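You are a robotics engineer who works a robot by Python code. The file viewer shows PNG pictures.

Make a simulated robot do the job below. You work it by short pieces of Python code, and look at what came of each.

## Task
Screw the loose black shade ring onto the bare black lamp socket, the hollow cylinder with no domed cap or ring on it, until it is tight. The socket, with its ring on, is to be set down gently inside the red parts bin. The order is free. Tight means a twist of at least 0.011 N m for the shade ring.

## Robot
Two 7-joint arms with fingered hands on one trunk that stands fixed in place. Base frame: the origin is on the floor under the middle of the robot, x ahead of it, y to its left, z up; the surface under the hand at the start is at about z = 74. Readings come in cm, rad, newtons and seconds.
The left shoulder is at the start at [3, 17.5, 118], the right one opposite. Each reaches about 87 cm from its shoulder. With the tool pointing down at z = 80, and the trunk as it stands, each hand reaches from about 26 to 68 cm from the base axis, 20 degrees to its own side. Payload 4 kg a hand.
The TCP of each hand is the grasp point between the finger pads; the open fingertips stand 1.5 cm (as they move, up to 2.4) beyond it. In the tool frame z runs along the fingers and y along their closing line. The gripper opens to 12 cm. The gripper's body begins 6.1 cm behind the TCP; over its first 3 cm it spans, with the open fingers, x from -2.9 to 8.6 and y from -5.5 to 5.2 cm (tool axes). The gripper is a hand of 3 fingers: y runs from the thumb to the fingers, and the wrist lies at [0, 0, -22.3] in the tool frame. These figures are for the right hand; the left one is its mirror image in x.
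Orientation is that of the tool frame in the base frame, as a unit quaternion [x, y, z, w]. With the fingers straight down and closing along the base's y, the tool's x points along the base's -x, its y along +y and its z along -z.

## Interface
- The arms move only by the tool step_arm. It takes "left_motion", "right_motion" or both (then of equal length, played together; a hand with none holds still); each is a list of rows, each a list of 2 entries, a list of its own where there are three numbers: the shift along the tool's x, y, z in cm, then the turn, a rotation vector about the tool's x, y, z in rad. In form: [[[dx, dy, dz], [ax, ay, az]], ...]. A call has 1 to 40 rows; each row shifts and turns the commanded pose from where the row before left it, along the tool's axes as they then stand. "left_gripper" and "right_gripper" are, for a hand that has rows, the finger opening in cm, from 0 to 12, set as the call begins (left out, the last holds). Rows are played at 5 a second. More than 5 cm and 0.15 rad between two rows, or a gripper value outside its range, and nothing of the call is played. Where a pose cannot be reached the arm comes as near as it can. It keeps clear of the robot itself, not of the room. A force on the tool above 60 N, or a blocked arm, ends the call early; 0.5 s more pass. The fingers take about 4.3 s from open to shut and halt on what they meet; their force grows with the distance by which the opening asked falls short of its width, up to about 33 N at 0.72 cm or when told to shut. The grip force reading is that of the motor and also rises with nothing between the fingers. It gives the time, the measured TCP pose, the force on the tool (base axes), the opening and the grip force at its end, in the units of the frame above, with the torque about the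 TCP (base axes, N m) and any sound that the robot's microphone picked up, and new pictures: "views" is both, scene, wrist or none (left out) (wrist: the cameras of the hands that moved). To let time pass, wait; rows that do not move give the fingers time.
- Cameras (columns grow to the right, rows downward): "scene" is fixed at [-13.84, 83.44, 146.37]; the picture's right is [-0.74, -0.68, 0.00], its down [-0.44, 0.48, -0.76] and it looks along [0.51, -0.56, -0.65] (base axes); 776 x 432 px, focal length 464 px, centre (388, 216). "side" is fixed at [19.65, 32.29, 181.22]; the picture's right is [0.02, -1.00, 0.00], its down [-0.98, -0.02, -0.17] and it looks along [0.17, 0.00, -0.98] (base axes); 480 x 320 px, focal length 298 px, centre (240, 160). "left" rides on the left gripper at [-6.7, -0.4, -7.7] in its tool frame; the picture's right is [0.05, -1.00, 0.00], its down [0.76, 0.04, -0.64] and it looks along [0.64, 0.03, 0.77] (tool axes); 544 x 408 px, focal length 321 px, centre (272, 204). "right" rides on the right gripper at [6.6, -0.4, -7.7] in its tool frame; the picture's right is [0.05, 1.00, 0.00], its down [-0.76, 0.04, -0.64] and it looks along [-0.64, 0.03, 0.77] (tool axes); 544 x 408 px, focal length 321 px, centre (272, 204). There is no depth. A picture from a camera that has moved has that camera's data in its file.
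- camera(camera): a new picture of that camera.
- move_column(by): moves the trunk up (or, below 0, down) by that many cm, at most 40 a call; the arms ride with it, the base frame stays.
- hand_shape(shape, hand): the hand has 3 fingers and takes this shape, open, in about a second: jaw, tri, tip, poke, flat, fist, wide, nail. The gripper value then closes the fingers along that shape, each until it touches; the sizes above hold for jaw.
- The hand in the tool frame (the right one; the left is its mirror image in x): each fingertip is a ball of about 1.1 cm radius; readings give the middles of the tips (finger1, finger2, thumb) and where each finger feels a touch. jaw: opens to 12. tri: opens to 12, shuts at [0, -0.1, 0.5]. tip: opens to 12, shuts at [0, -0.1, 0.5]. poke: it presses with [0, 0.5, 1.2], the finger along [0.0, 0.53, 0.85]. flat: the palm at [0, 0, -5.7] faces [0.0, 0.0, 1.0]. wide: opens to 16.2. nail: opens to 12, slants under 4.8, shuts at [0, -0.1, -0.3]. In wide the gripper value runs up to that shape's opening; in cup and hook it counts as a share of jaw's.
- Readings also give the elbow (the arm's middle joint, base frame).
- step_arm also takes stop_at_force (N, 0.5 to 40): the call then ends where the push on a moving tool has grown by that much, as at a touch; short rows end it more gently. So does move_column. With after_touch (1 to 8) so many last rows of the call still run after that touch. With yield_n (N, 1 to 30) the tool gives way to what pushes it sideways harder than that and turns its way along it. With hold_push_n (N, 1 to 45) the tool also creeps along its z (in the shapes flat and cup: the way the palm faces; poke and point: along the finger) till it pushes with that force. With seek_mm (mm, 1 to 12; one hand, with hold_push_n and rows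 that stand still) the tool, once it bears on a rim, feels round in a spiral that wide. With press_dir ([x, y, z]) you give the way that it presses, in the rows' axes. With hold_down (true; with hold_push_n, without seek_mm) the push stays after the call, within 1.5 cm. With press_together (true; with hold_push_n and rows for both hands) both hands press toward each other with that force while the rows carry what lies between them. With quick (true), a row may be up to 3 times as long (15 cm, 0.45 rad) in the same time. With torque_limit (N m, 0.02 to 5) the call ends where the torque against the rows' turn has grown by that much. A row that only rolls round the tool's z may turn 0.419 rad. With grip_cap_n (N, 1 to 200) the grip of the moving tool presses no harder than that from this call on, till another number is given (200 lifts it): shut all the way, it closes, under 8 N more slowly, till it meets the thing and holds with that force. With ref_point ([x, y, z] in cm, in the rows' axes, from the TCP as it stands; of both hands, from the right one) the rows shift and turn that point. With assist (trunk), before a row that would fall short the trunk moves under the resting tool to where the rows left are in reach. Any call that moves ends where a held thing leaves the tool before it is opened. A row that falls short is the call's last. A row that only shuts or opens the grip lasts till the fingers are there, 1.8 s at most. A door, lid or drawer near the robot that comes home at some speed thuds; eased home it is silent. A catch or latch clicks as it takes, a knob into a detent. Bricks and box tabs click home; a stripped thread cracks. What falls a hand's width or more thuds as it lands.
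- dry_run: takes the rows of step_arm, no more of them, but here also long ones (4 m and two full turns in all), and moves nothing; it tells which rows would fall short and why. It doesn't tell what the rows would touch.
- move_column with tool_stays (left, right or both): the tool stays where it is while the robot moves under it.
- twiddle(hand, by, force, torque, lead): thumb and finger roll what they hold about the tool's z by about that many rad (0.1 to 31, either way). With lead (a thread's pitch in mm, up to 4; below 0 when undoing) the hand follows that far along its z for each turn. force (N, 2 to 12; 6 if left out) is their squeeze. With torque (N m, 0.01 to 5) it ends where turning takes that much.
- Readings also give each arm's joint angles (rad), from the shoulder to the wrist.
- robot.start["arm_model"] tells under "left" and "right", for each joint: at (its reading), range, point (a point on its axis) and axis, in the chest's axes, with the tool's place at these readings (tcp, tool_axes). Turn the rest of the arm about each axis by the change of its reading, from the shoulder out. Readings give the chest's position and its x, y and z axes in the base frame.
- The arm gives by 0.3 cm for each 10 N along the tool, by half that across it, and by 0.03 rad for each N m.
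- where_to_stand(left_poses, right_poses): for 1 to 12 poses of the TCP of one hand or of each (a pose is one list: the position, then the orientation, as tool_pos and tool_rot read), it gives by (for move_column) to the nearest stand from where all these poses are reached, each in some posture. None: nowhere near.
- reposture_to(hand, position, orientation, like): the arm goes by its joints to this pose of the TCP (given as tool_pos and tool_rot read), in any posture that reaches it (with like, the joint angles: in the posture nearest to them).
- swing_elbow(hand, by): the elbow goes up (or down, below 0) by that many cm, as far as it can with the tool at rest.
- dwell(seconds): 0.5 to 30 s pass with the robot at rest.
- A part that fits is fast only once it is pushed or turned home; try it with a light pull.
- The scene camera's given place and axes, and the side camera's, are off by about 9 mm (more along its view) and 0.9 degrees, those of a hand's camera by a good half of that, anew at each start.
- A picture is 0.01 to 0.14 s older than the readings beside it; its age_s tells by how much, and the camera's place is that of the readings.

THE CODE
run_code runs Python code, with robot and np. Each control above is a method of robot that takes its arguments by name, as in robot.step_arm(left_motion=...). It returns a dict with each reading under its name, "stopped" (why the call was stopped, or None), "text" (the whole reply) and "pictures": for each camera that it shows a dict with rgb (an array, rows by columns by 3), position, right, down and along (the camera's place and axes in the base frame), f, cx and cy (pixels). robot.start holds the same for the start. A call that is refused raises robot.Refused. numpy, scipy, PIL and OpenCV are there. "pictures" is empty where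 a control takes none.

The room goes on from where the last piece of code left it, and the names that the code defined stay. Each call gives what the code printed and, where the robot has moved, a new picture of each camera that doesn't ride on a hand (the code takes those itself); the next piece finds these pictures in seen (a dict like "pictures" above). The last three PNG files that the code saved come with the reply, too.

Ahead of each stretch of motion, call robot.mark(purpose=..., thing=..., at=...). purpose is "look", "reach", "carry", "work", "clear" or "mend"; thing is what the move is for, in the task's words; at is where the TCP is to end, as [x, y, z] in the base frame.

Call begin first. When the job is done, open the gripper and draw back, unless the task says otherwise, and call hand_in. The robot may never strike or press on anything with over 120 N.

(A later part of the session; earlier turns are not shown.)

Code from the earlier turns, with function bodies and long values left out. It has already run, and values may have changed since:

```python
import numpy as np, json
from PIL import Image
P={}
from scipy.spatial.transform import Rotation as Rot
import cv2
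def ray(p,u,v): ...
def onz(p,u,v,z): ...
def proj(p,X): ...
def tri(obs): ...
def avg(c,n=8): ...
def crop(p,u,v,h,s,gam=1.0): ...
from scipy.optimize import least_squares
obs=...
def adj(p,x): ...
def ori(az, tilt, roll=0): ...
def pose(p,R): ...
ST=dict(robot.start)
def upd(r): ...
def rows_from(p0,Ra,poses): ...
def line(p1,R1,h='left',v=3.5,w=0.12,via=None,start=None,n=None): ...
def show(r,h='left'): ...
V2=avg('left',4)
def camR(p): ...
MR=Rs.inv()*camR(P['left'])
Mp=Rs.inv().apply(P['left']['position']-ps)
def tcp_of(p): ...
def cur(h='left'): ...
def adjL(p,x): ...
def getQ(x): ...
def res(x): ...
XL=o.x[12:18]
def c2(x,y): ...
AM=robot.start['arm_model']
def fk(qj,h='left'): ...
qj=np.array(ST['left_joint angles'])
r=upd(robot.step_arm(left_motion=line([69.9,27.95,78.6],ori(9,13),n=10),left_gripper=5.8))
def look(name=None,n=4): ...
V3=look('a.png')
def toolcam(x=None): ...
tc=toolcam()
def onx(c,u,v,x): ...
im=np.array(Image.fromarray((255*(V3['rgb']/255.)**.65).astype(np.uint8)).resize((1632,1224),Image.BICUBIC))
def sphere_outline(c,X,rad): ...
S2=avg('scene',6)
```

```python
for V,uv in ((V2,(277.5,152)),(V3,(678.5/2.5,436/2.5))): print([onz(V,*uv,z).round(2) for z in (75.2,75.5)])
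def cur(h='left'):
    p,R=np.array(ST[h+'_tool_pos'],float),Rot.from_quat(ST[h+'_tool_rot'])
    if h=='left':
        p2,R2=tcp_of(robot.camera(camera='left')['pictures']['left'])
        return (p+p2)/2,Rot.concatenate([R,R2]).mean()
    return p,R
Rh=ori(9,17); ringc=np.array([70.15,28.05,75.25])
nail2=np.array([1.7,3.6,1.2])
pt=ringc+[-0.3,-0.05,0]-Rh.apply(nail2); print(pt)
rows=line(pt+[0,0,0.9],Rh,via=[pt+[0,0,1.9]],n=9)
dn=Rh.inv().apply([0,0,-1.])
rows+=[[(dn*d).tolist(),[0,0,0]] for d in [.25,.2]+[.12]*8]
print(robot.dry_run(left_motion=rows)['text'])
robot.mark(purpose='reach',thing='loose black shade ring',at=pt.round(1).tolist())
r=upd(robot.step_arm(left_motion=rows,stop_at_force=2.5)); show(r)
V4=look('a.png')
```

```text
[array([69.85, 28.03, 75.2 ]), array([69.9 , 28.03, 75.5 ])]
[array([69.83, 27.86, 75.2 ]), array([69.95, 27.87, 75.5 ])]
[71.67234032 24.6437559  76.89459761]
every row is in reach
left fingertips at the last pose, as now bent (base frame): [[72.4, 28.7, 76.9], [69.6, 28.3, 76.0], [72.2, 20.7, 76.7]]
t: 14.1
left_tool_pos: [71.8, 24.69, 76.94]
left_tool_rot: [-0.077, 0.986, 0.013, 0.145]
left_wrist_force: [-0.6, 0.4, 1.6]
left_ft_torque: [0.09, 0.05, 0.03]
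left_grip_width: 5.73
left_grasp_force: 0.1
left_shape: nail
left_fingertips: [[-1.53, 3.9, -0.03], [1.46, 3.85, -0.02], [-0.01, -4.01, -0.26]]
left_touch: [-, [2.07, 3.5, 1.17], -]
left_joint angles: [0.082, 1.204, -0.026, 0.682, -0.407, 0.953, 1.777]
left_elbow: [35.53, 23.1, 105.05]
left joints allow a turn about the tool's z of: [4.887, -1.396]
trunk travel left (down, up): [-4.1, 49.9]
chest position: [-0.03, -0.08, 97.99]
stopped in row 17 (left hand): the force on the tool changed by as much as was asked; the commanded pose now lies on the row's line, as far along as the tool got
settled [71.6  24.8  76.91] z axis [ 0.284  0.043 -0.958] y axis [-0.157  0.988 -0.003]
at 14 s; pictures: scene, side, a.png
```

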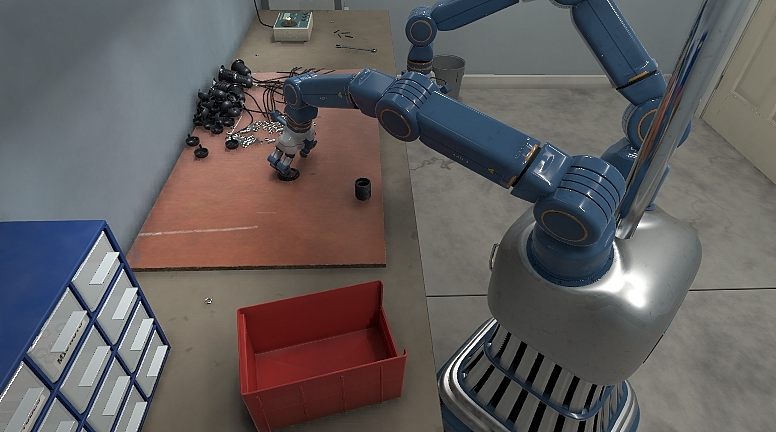

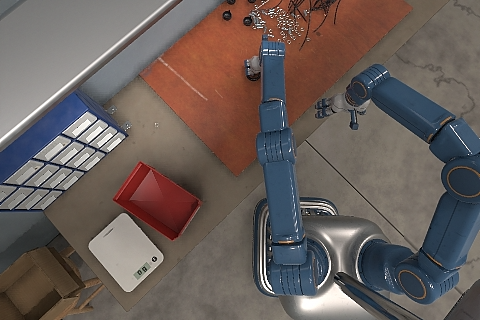

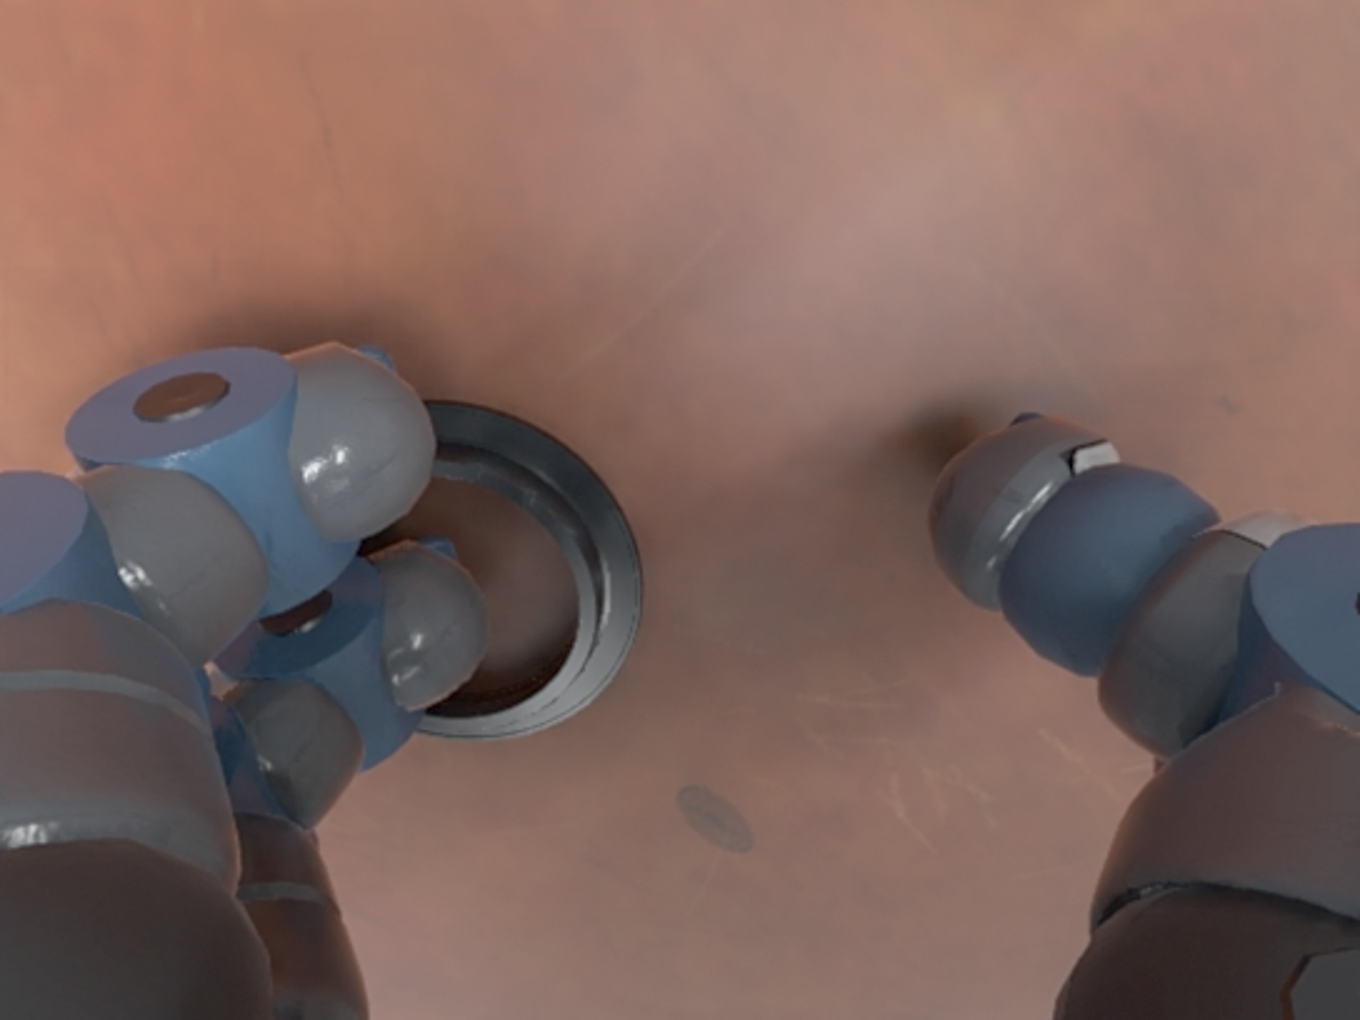

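```python
p,R=cur()
d=np.array([-.944,-.33,0])
p1=p+d*.5+[0,0,.13]; p2=p+d*8.8+[0,0,.13]; p3=p2-d*.3+[0,0,.8]
rows=rows_from(p,R,[(p1,R)])+line(p2,R,start=(p1,R),n=10)
robot.mark(purpose='work',thing='loose black shade ring',at=p2.round(1).tolist())
r=upd(robot.step_arm(left_motion=rows,left_gripper=4.85)); print(r['stopped'],r['left_tool_pos'],r['left_fingertips'],r.get('left_touch'))
robot.mark(purpose='reach',thing='loose black shade ring',at=[62.3,25.3,76.3])
rows=rows_from(p2,R,[(p3,R)])+line([62.35,25.25,77.6],ori(9,0),start=(p3,R),via=[p3+[-.3,1.2,.5]],n=5)
r=upd(robot.step_arm(left_motion=rows)); show(r)
V5=look('a.png')
```

```text
None [63.34, 21.86, 76.94] [[-1.45, 3.42, -0.35], [1.5, 3.49, -0.35], [0.07, -3.56, -0.49]] None
t: 18.3
left_tool_pos: [62.2, 25.29, 77.62]
left_tool_rot: [-0.079, 0.997, 0.001, -0.001]
left_wrist_force: [0.6, -1.2, -0.2]
left_ft_torque: [-0.02, -0.02, -0.02]
left_grip_width: 4.78
left_grasp_force: 0.0
left_shape: nail
left_fingertips: [[-1.45, 3.42, -0.35], [1.5, 3.49, -0.35], [0.07, -3.56, -0.49]]
left_joint angles: [0.087, 1.021, -0.054, 0.991, -0.34, 1.114, 1.763]
left_elbow: [33.23, 24.98, 110.31]
left joints allow a turn about the tool's z of: [5.061, -1.745]
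trunk travel left (down, up): [-4.1, 49.9]
chest position: [-0.01, -0.08, 97.98]
settled [62.05 25.26 77.4 ] z axis [-0.002 -0.003 -1.   ] y axis [-0.158  0.987 -0.002]
at 18 s; pictures: scene, side, a.png
```

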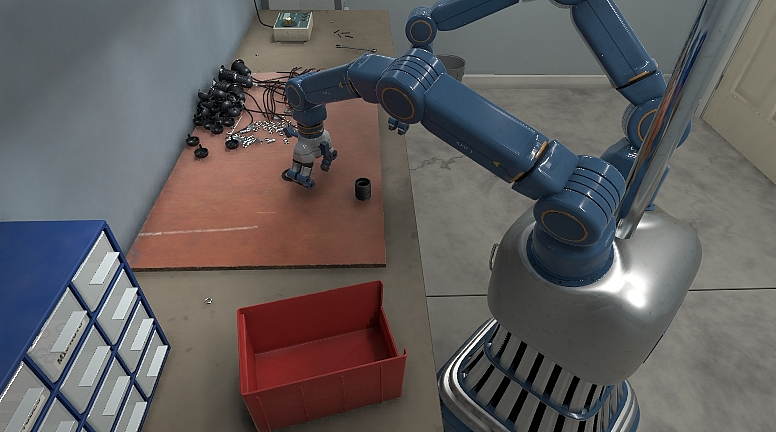

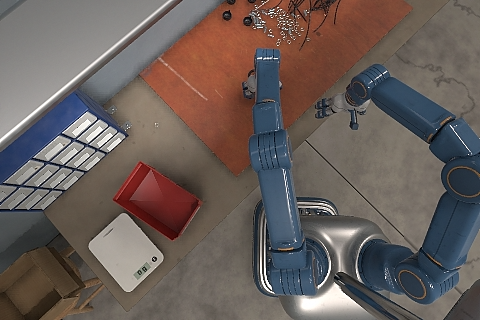

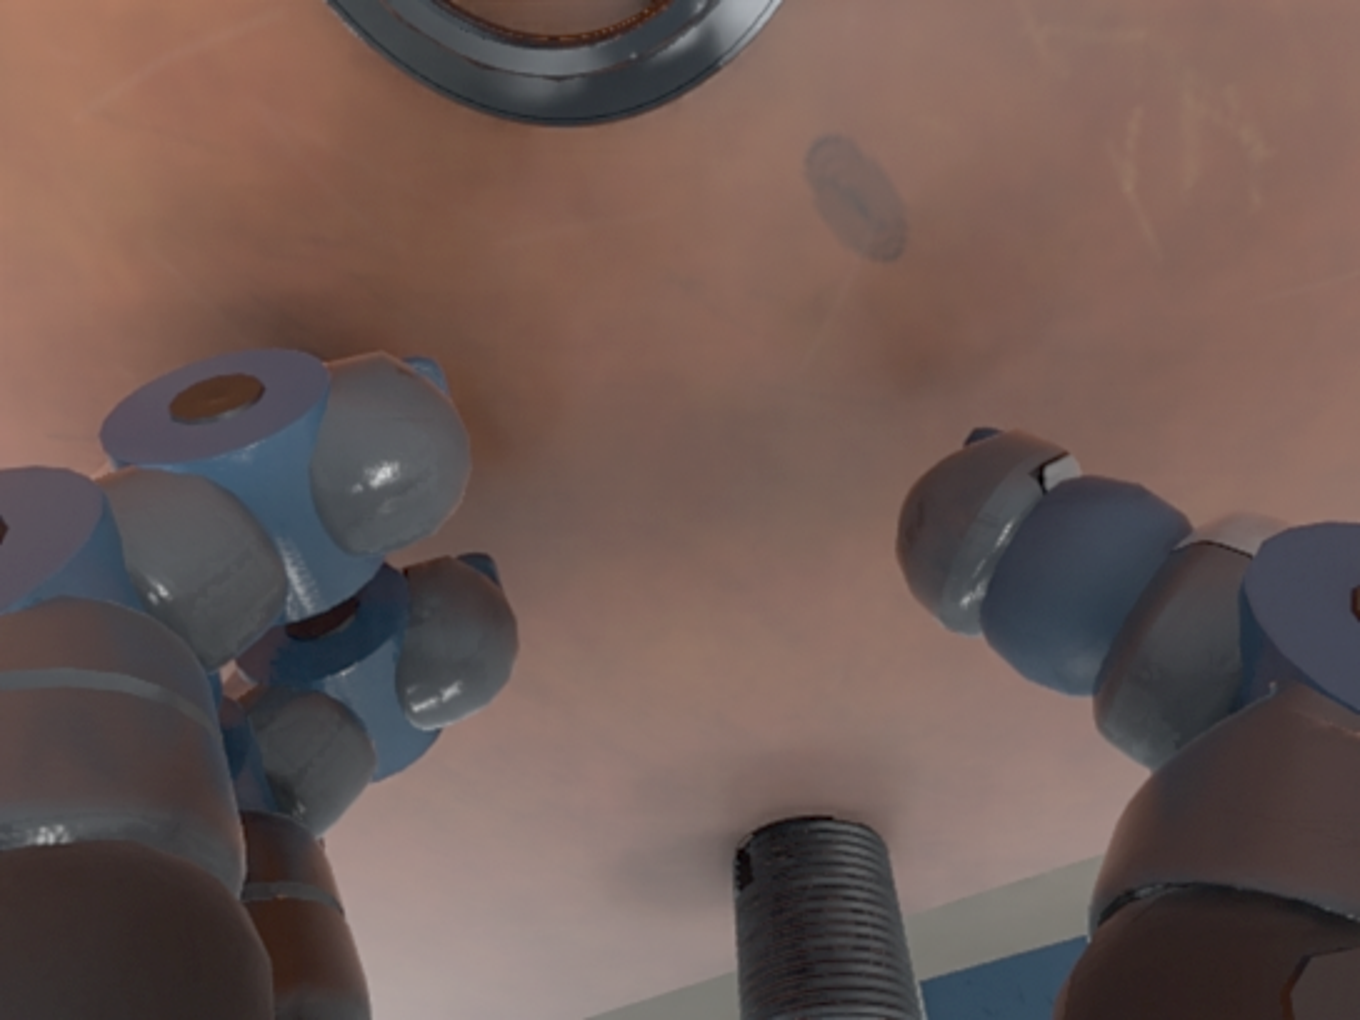

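```python
def fitc(pts):
    pts=np.array(pts)[:,:2];A=np.c_[2*pts,np.ones(len(pts))];s=np.linalg.lstsq(A,(pts**2).sum(1),rcond=None)[0]
    return s[:2],np.sqrt(s[2]+s[:2]@s[:2])
def fitc_r(pts,rad,c0):
    pts=np.array(pts)[:,:2];o=least_squares(lambda c:np.linalg.norm(pts-c,axis=1)-rad,c0);return o.x,np.abs(o.fun).max()
e=[(326,1),(380,52),(450,100),(500,118),(560,127),(620,121),(680,98),(730,62),(783,1)]
pts=[onz(V5,u/2.5,v/2.5,75.35) for u,v in e]
print(fitc(pts),fitc_r(pts,2.85,[70,28]))
print('spot',onz(V5,856/2.5,199/2.5,75.2),onz(V4,714/2.5,819/2.5,75.2),onz(V3,887.5/2.5,672/2.5,75.2),onz(V2,353.5,245.2,75.2))
Image.fromarray(crop(V5,222,60,100,6,.55)[200:600]).save('a.png')
Image.fromarray(crop(V5,328,365,45,10,.55)).save('b.png')
```

```text
(array([68.98271968, 27.27127805]), np.float64(2.8955348208549716)) (array([68.92954496, 27.26599892]), np.float64(0.023530820125978735))
spot [65.6120438 23.4703508 75.2      ] [65.17624104 23.51565601 75.2       ] [65.35487343 23.28955487 75.2       ] [65.45167596 23.48439178 75.2       ]
at 18 s; pictures: a.png, b.png
```

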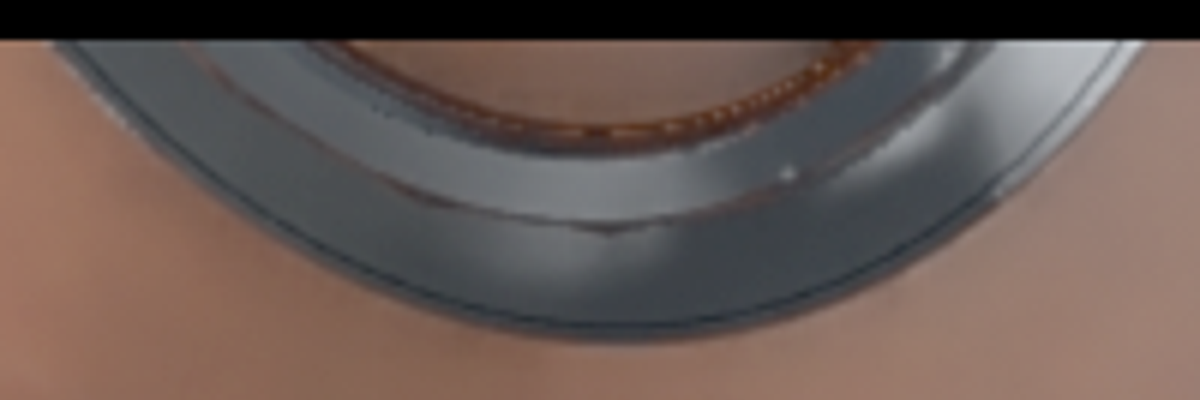

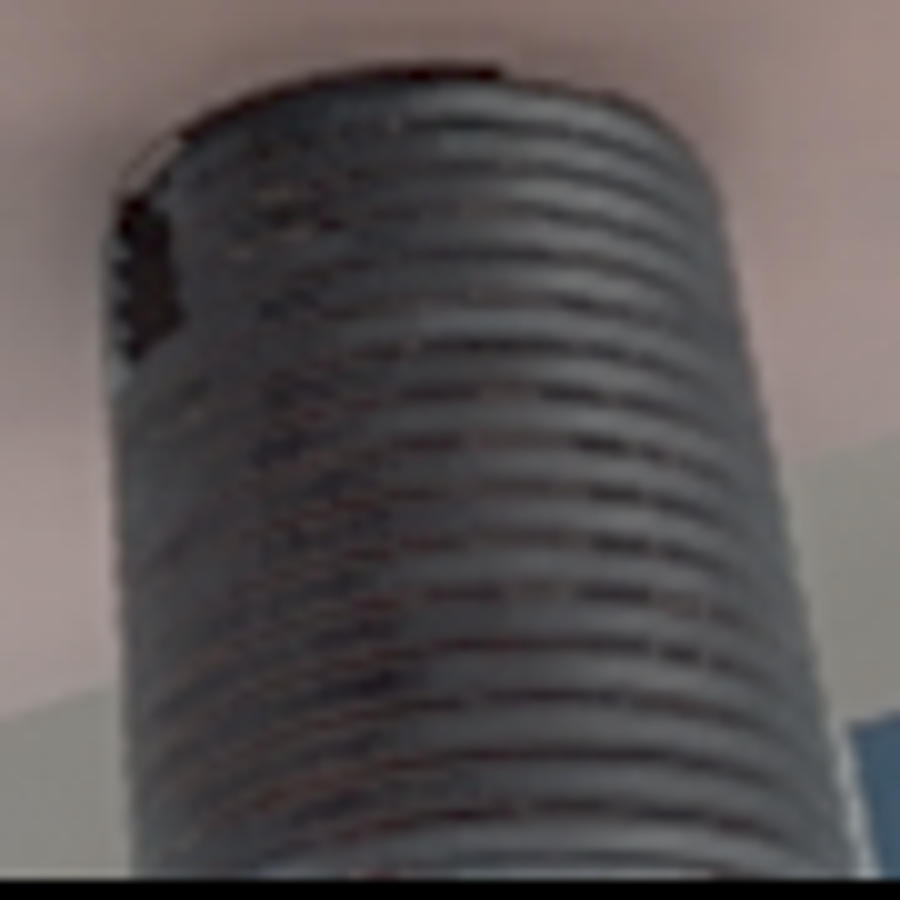

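```python
Rh=ori(9,15); ringc=np.array([68.8,27.27,75.2])
nail2=np.array([1.5,3.25,0.82])
pt=ringc+[-0.2,-0.05,0]-Rh.apply(nail2); pt[2]=76.54; print(pt)
rows=line(pt+[0,0,0.7],Rh,via=[pt+[-2,0,2.2],pt+[0,0,2.0]],n=8)
robot.mark(purpose='mend',thing='loose black shade ring',at=pt.round(1).tolist())
r=upd(robot.step_arm(left_motion=rows)); print(r['stopped'],r['left_tool_pos'],r.get('left_touch'))
dn=Rh.inv().apply([0,0,-1.])
rows=[[(dn*d).tolist(),[0,0,0]] for d in [.2,.2]+[.12]*8]
r=upd(robot.step_arm(left_motion=rows,stop_at_force=2.5)); show(r)
V6=look('a.png')
```

```text
[70.32984383 24.20346869 76.54      ]
None [70.47, 24.28, 77.2] None
t: 22.6
left_tool_pos: [70.5, 24.16, 76.32]
left_tool_rot: [-0.076, 0.988, 0.013, 0.131]
left_wrist_force: [0.6, 0.9, 2.7]
left_ft_torque: [0.05, 0.07, 0.01]
left_grip_width: 4.8
left_grasp_force: 0.0
left_shape: nail
left_fingertips: [[-1.45, 3.42, -0.35], [1.32, 3.54, -0.34], [0.07, -3.56, -0.49]]
left_touch: [-, [2.08, 2.75, 0.67], -]
left_joint angles: [0.058, 1.169, -0.077, 0.773, -0.365, 0.925, 1.78]
left_elbow: [35.2, 22.85, 106.19]
left joints allow a turn about the tool's z of: [4.887, -1.396]
trunk travel left (down, up): [-4.1, 49.9]
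chest position: [-0.03, -0.08, 97.99]
stopped in row 9 (left hand): the force on the tool changed by as much as was asked; the commanded pose now lies on the row's line, as far along as the tool got
settled [70.24 24.16 76.48] z axis [ 0.256  0.042 -0.966] y axis [-0.154  0.988  0.002]
at 23 s; pictures: scene, side, a.png
```

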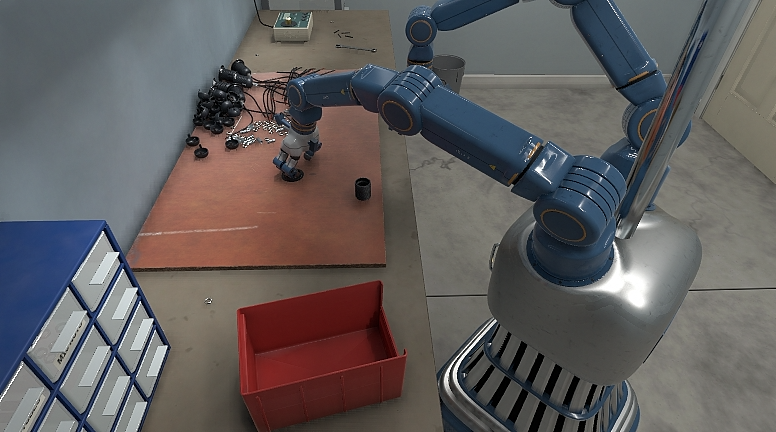

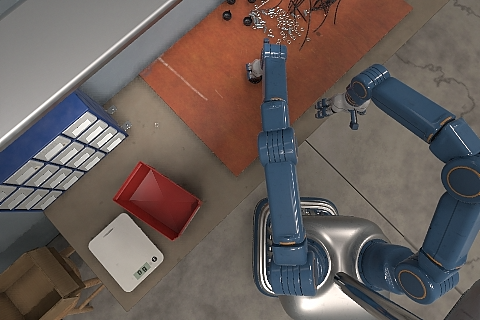

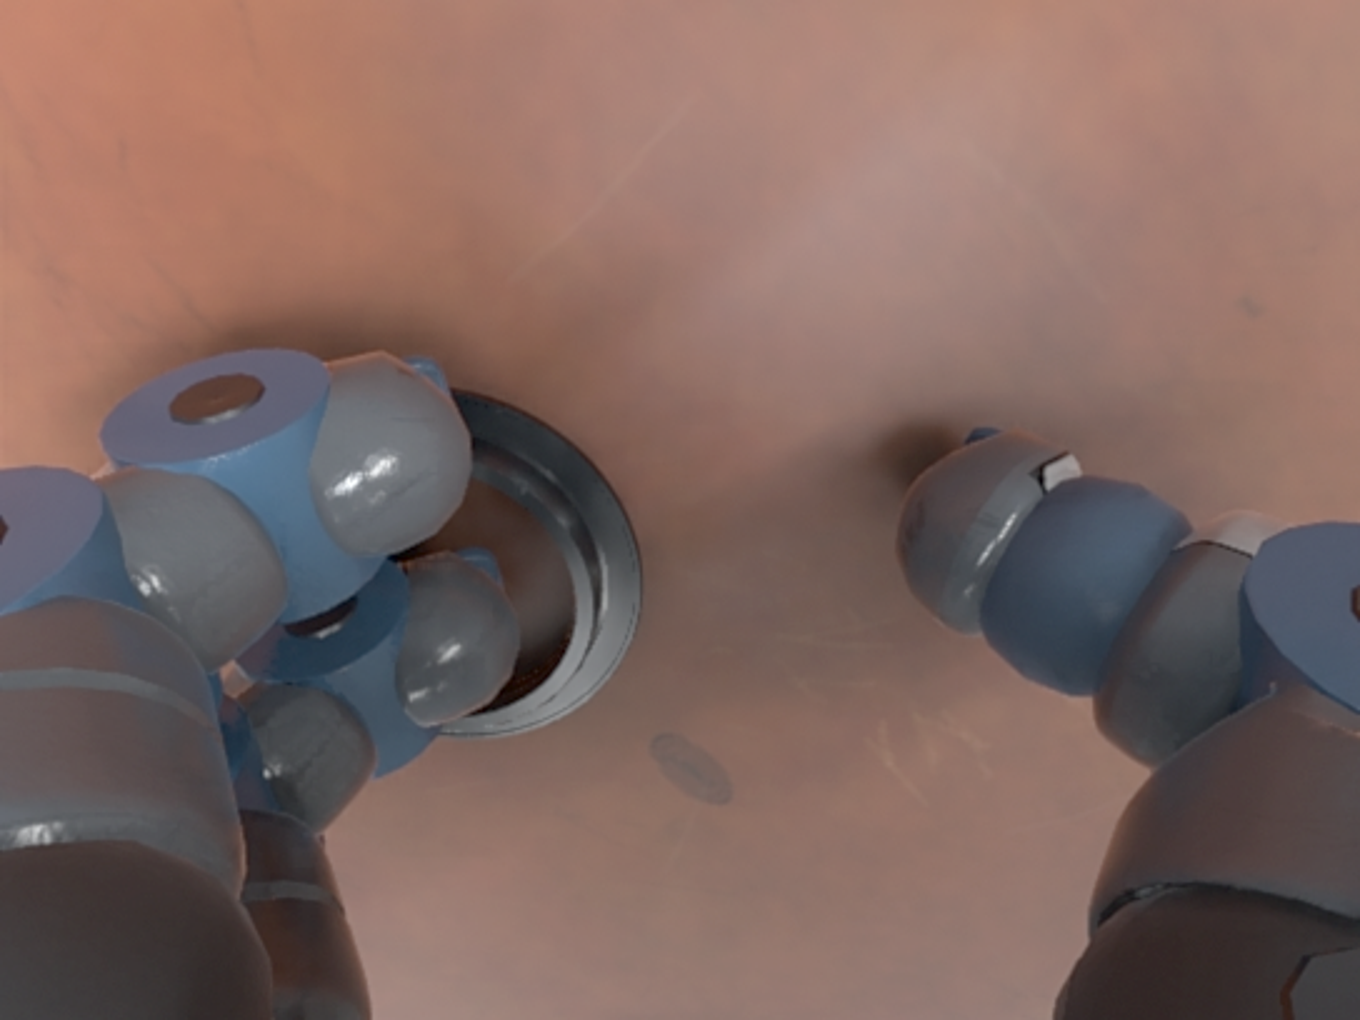

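```python
p,R=cur()
d=np.array([-.97,-.243,0]); p2=p+d*7.4
robot.mark(purpose='work',thing='loose black shade ring',at=p2.round(1).tolist())
r=upd(robot.step_arm(left_motion=line(p2,R,start=(p,R),n=13),hold_push_n=1.5,press_dir=R.inv().apply([0,0,-1.]).tolist())); show(r)
V7=look('a.png')
```

```text
t: 25.6
left_tool_pos: [63.41, 22.31, 76.42]
left_tool_rot: [-0.076, 0.988, 0.013, 0.131]
left_wrist_force: [-0.7, 1.4, 1.2]
left_ft_torque: [0.08, 0.04, -0.02]
left_grip_width: 4.79
left_grasp_force: 0.2
left_shape: nail
left_fingertips: [[-1.45, 3.42, -0.35], [1.52, 3.46, -0.31], [0.07, -3.56, -0.49]]
left_touch: [-, [2.12, 2.85, 0.66], -]
left_joint angles: [-0.031, 0.911, -0.162, 1.339, -0.407, 0.642, 1.923]
left_elbow: [31.68, 22.94, 114.71]
left joints allow a turn about the tool's z of: [5.236, -1.92]
trunk travel left (down, up): [-4.1, 49.9]
chest position: [-0.02, -0.08, 97.99]
settled [63.23 22.37 76.43] z axis [ 0.256  0.04  -0.966] y axis [-0.152  0.988  0.001]
at 26 s; pictures: scene, side, a.png
```

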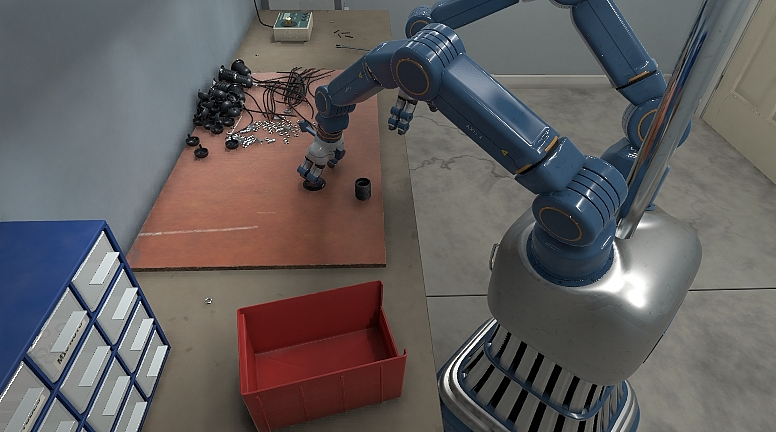

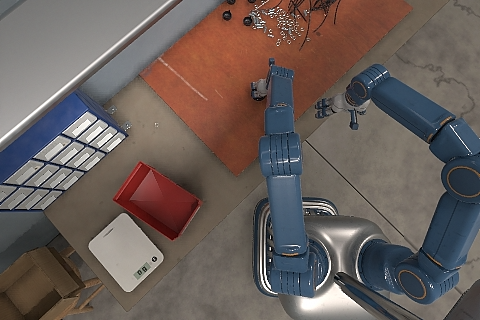

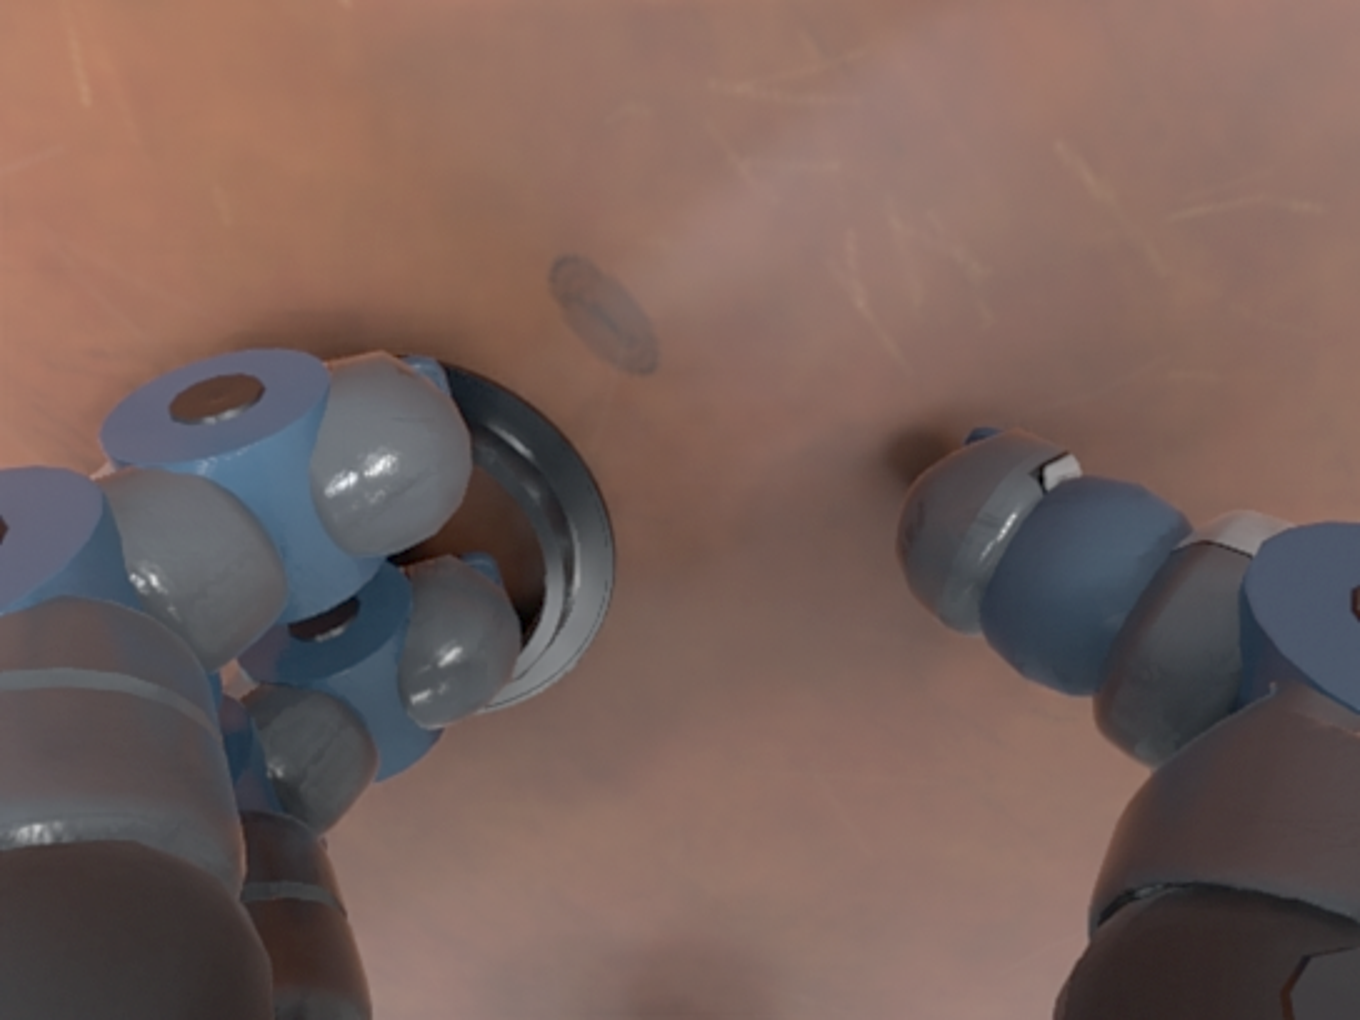

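```python
tc0=toolcam(np.zeros(6))
for nm,(u,v),x in [('f1',(432,361),-1.45),('f2',(490,556),1.5),('th',(972,432),0.07)]:
    print(nm,[onx(tc0,u/2.5,v/2.5,x+dx).round(2) for dx in (-.4,-.6,-.8)])
e=[(445,362),(500,384),(550,421),(590,470),(612,525),(616,565),(606,620),(575,668),(530,697),(490,711)]
pts=[onz(V7,u/2.5,v/2.5,75.35) for u,v in e]
print(fitc(pts),fitc_r(pts,2.85,[62,26]))
rc=fitc_r(pts,2.85,[62,26])[0]
p,R=V7['pose']; Ru=ori(9,0)
tgt=np.r_[rc,76.9]+Ru.apply([0,0.3,0]); print(tgt)
p3=p+[.25,.2,.8]
robot.mark(purpose='reach',thing='loose black shade ring',at=[float(tgt[0]),float(tgt[1]),75.9])
rows=rows_from(p,R,[(p+[.15,.1,.3],R),(p3,R)])+line(tgt,Ru,start=(p3,R),via=[p3+[-.3,1.2,.5]],n=6)
r=upd(robot.step_arm(left_motion=rows)); show(r)
V8=look('a.png')
```

```text
f1 [array([-1.85,  3.01,  1.22]), array([-2.05,  2.87,  0.86]), array([-2.25,  2.73,  0.49])]
f2 [array([1.1 , 2.8 , 0.77]), array([0.9 , 2.72, 0.56]), array([0.7 , 2.64, 0.34])]
th [array([-0.33, -3.99,  1.33]), array([-0.53, -3.88,  1.05]), array([-0.73, -3.77,  0.76])]
(array([61.82426387, 26.13122082]), np.float64(2.96229727519792)) (array([61.83900425, 25.98956907]), np.float64(0.07895766238641411))
[61.79207391 26.28587557 76.9       ]
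t: 27.6
left_tool_pos: [62.01, 26.24, 77.04]
left_tool_rot: [-0.079, 0.997, 0.0, 0.003]
left_wrist_force: [0.4, 0.5, -0.1]
left_ft_torque: [-0.03, 0.02, -0.01]
left_grip_width: 4.79
left_grasp_force: 0.1
left_shape: nail
left_fingertips: [[-1.45, 3.42, -0.35], [1.52, 3.46, -0.31], [0.07, -3.56, -0.49]]
left_joint angles: [0.087, 1.014, -0.091, 1.014, -0.305, 1.079, 1.735]
left_elbow: [33.46, 25.37, 110.58]
left joints allow a turn about the tool's z of: [5.061, -1.745]
trunk travel left (down, up): [-4.1, 49.9]
chest position: [-0.02, -0.07, 97.99]
settled [61.84 26.43 77.  ] z axis [ 0.006 -0.001 -1.   ] y axis [-0.158  0.987 -0.002]
at 28 s; pictures: scene, side, a.png
```

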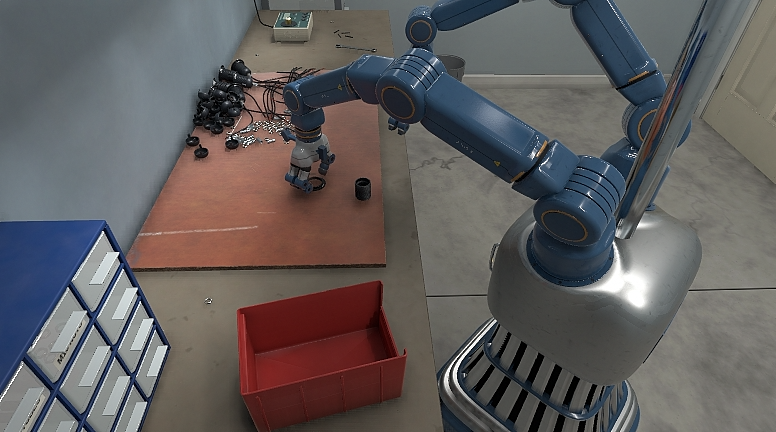

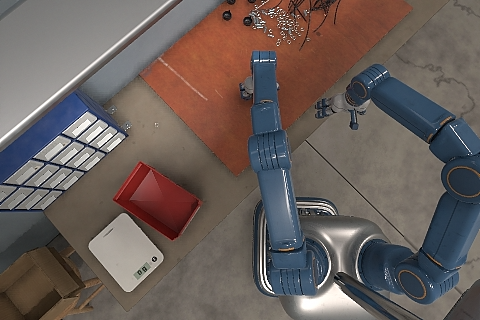

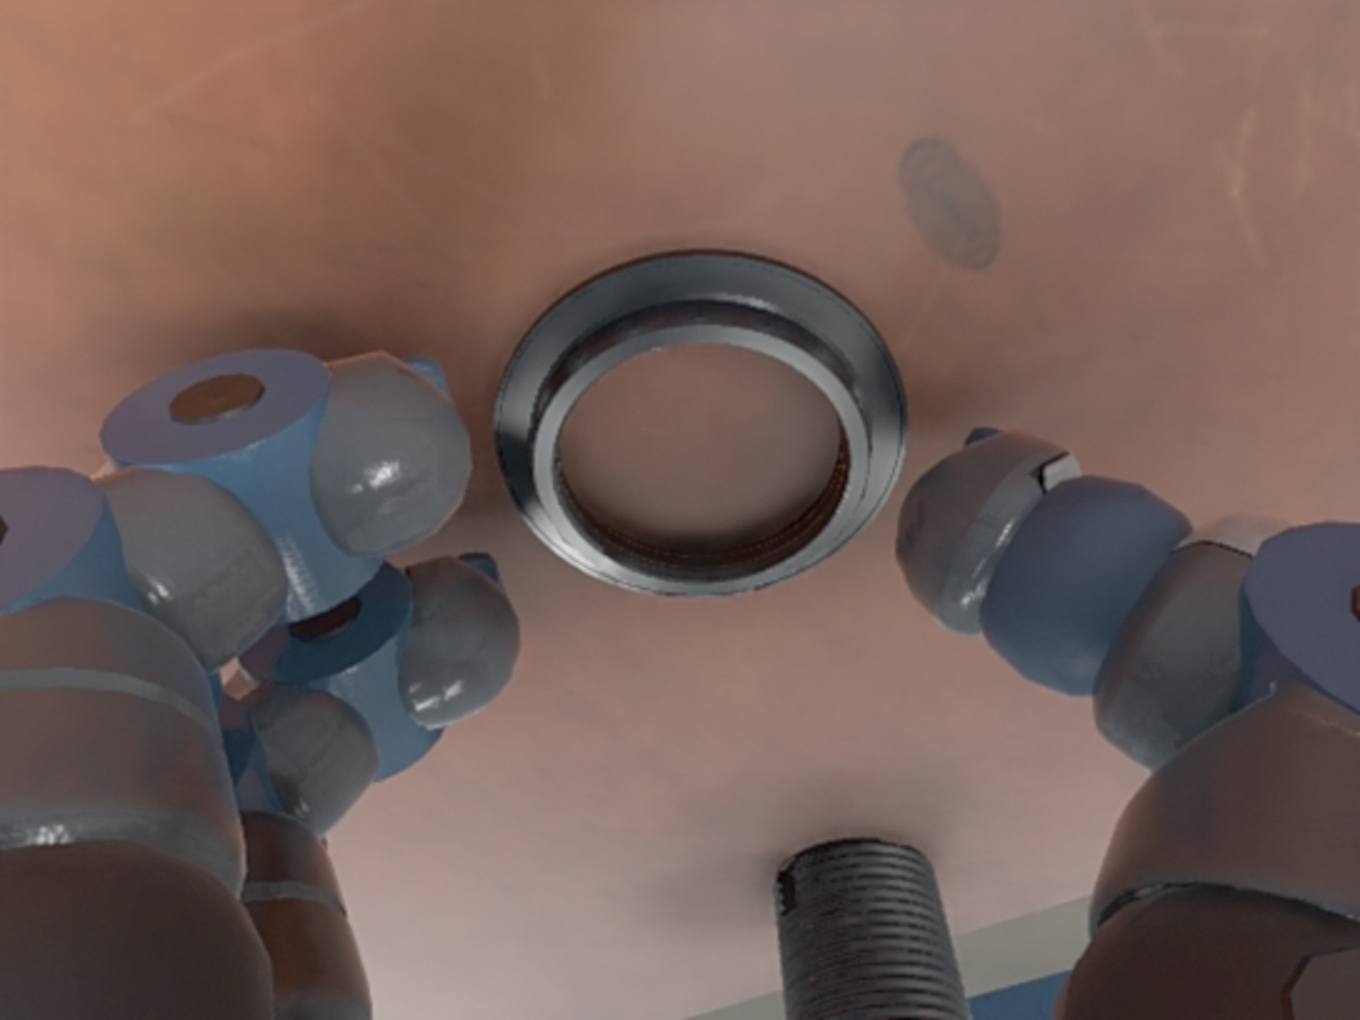

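```python
e=[(494,430),(510,365),(560,298),(630,260),(705,249),(790,265),(860,313),(897,370),(908,425),(893,490),(840,553),(770,587),(697,597),(620,585),(550,545),(506,487)]
pts=[onz(V8,u/2.5,v/2.5,75.3) for u,v in e]
c,rad=fitc(pts);p,R=V8['pose'];print(c,rad,R.inv().apply(np.r_[c,75.2]-p))
def circ(c,rad,n=None,N=120):
    t=np.linspace(0,2*np.pi,N)[:,None]
    n=np.array([0,0,1.]) if n is None else np.array(n,float)/np.linalg.norm(n)
    a=np.cross([0,1,0],n);a/=np.linalg.norm(a);b=np.cross(n,a)
    return np.array(c)+rad*(a*np.cos(t)+b*np.sin(t))
def overlay(V,cam,curves,box,s,name,gam=.55):
    x0,y0,x1,y1=box
    im=np.array(Image.fromarray((255*(V['rgb']/255.)**gam).astype(np.uint8)).crop(box).resize(((x1-x0)*s,(y1-y0)*s),Image.BICUBIC))
    cols=[(0,255,0),(255,255,0),(0,255,255),(255,0,255),(255,0,0),(0,0,255)]
    for i,C in enumerate(curves):
        for a in (proj(cam,C)-[x0,y0])*s: cv2.circle(im,(int(a[0]),int(a[1])),1,cols[i%6],-1)
    Image.fromarray(im).save(name)
overlay(V8,V8,[circ(np.r_[c,75.2],rad),circ(np.r_[c,75.4],rad),circ(np.r_[c,75.4],2.3),circ(np.r_[c,75.9],2.28),circ(np.r_[c,75.9],1.98),circ(np.r_[c,75.2],1.98)],(185,90,375,250),7,'a.png')
```

```text
[61.81251394 26.12006018] 2.9652253552886405 [ 0.08343817 -0.30257401  1.79556806]
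at 28 s; pictures: a.png
```

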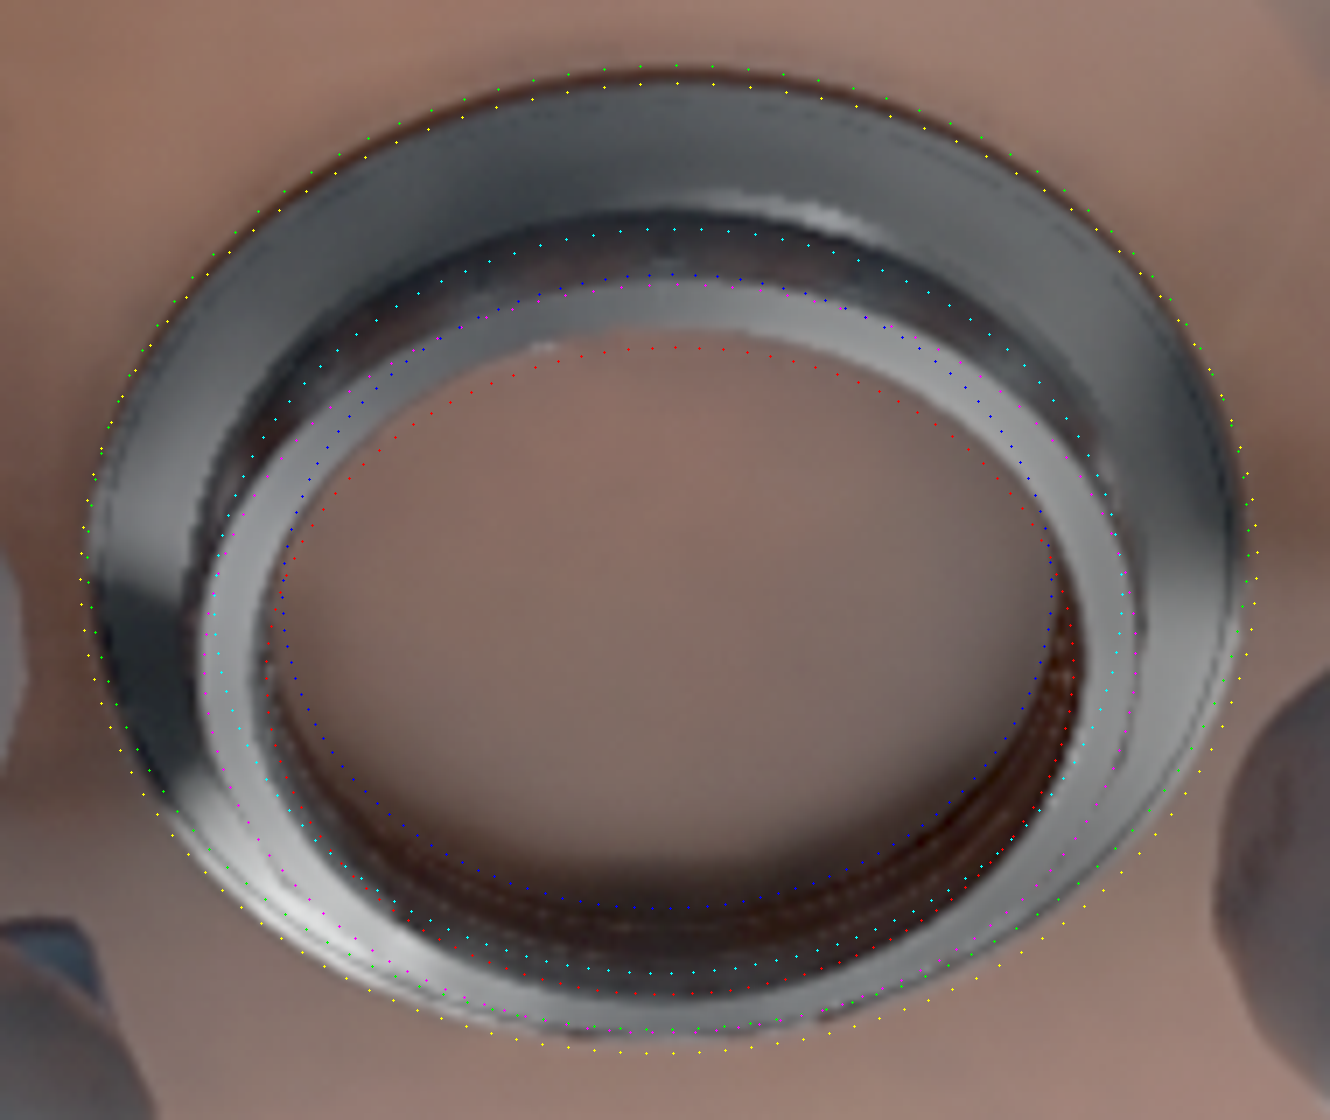

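```python
Z=[[0,0,0],[0,0,0]]
r=upd(robot.step_arm(left_motion=[[[0.04,-0.05,.4],[0,0,0]],[[0,0,.25],[0,0,0]],Z,Z,Z],hold_push_n=3)); show(r)
V9=look('a.png')
if abs(r['left_tool_pos'][2]-75.85)<.3:
    r=upd(robot.step_arm(left_motion=[Z]*6,left_gripper=0,grip_cap_n=5,hold_push_n=3)); show(r)
    V10=look('b.png')
```

```text
t: 28.7
left_tool_pos: [62.09, 26.08, 76.01]
left_tool_rot: [-0.079, 0.997, -0.002, 0.004]
left_wrist_force: [-1.0, 0.1, 3.4]
left_mean force: [-1.08, -0.23, 3.12]
left_ft_torque: [-0.12, 0.0, -0.03]
left_grip_width: 4.84
left_grasp_force: 0.0
left_shape: nail
left_fingertips: [[-1.45, 3.42, -0.35], [1.52, 3.46, -0.31], [0.07, -3.56, -0.49]]
left_touch: [-, -, [0.45, -3.45, 0.88]]
left_joint angles: [0.093, 1.028, -0.093, 1.016, -0.304, 1.063, 1.731]
left_elbow: [33.16, 25.38, 110.33]
left joints allow a turn about the tool's z of: [5.061, -1.745]
trunk travel left (down, up): [-4.1, 49.9]
chest position: [-0.05, -0.09, 97.99]
settled [61.83 26.25 76.22] z axis [ 0.006 -0.005 -1.   ] y axis [-0.159  0.987 -0.006]
t: 30.5
left_tool_pos: [62.05, 26.12, 76.21]
left_tool_rot: [-0.078, 0.997, 0.001, 0.002]
left_wrist_force: [0.6, -0.6, 3.7]
left_mean force: [0.15, -0.95, 3.29]
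left_ft_torque: [-0.01, -0.01, 0.02]
left_grip_width: 3.84
left_grasp_force: 5.5
left_shape: nail
left_fingertips: [[-1.44, 2.75, -0.39], [1.59, 3.13, -0.2], [-0.04, -3.27, -0.41]]
left_touch: [-, [1.01, 2.52, 0.85], [-0.02, -2.66, 0.67]]
left_joint angles: [0.089, 1.03, -0.094, 1.009, -0.305, 1.072, 1.733]
left_elbow: [33.42, 25.15, 110.15]
left joints allow a turn about the tool's z of: [5.061, -1.745]
trunk travel left (down, up): [-4.1, 49.9]
chest position: [-0.03, -0.1, 97.99]
settled [61.85 26.32 76.26] z axis [ 0.002 -0.001 -1.   ] y axis [-0.157  0.988 -0.002]
at 31 s; pictures: scene, side, a.png, b.png
```

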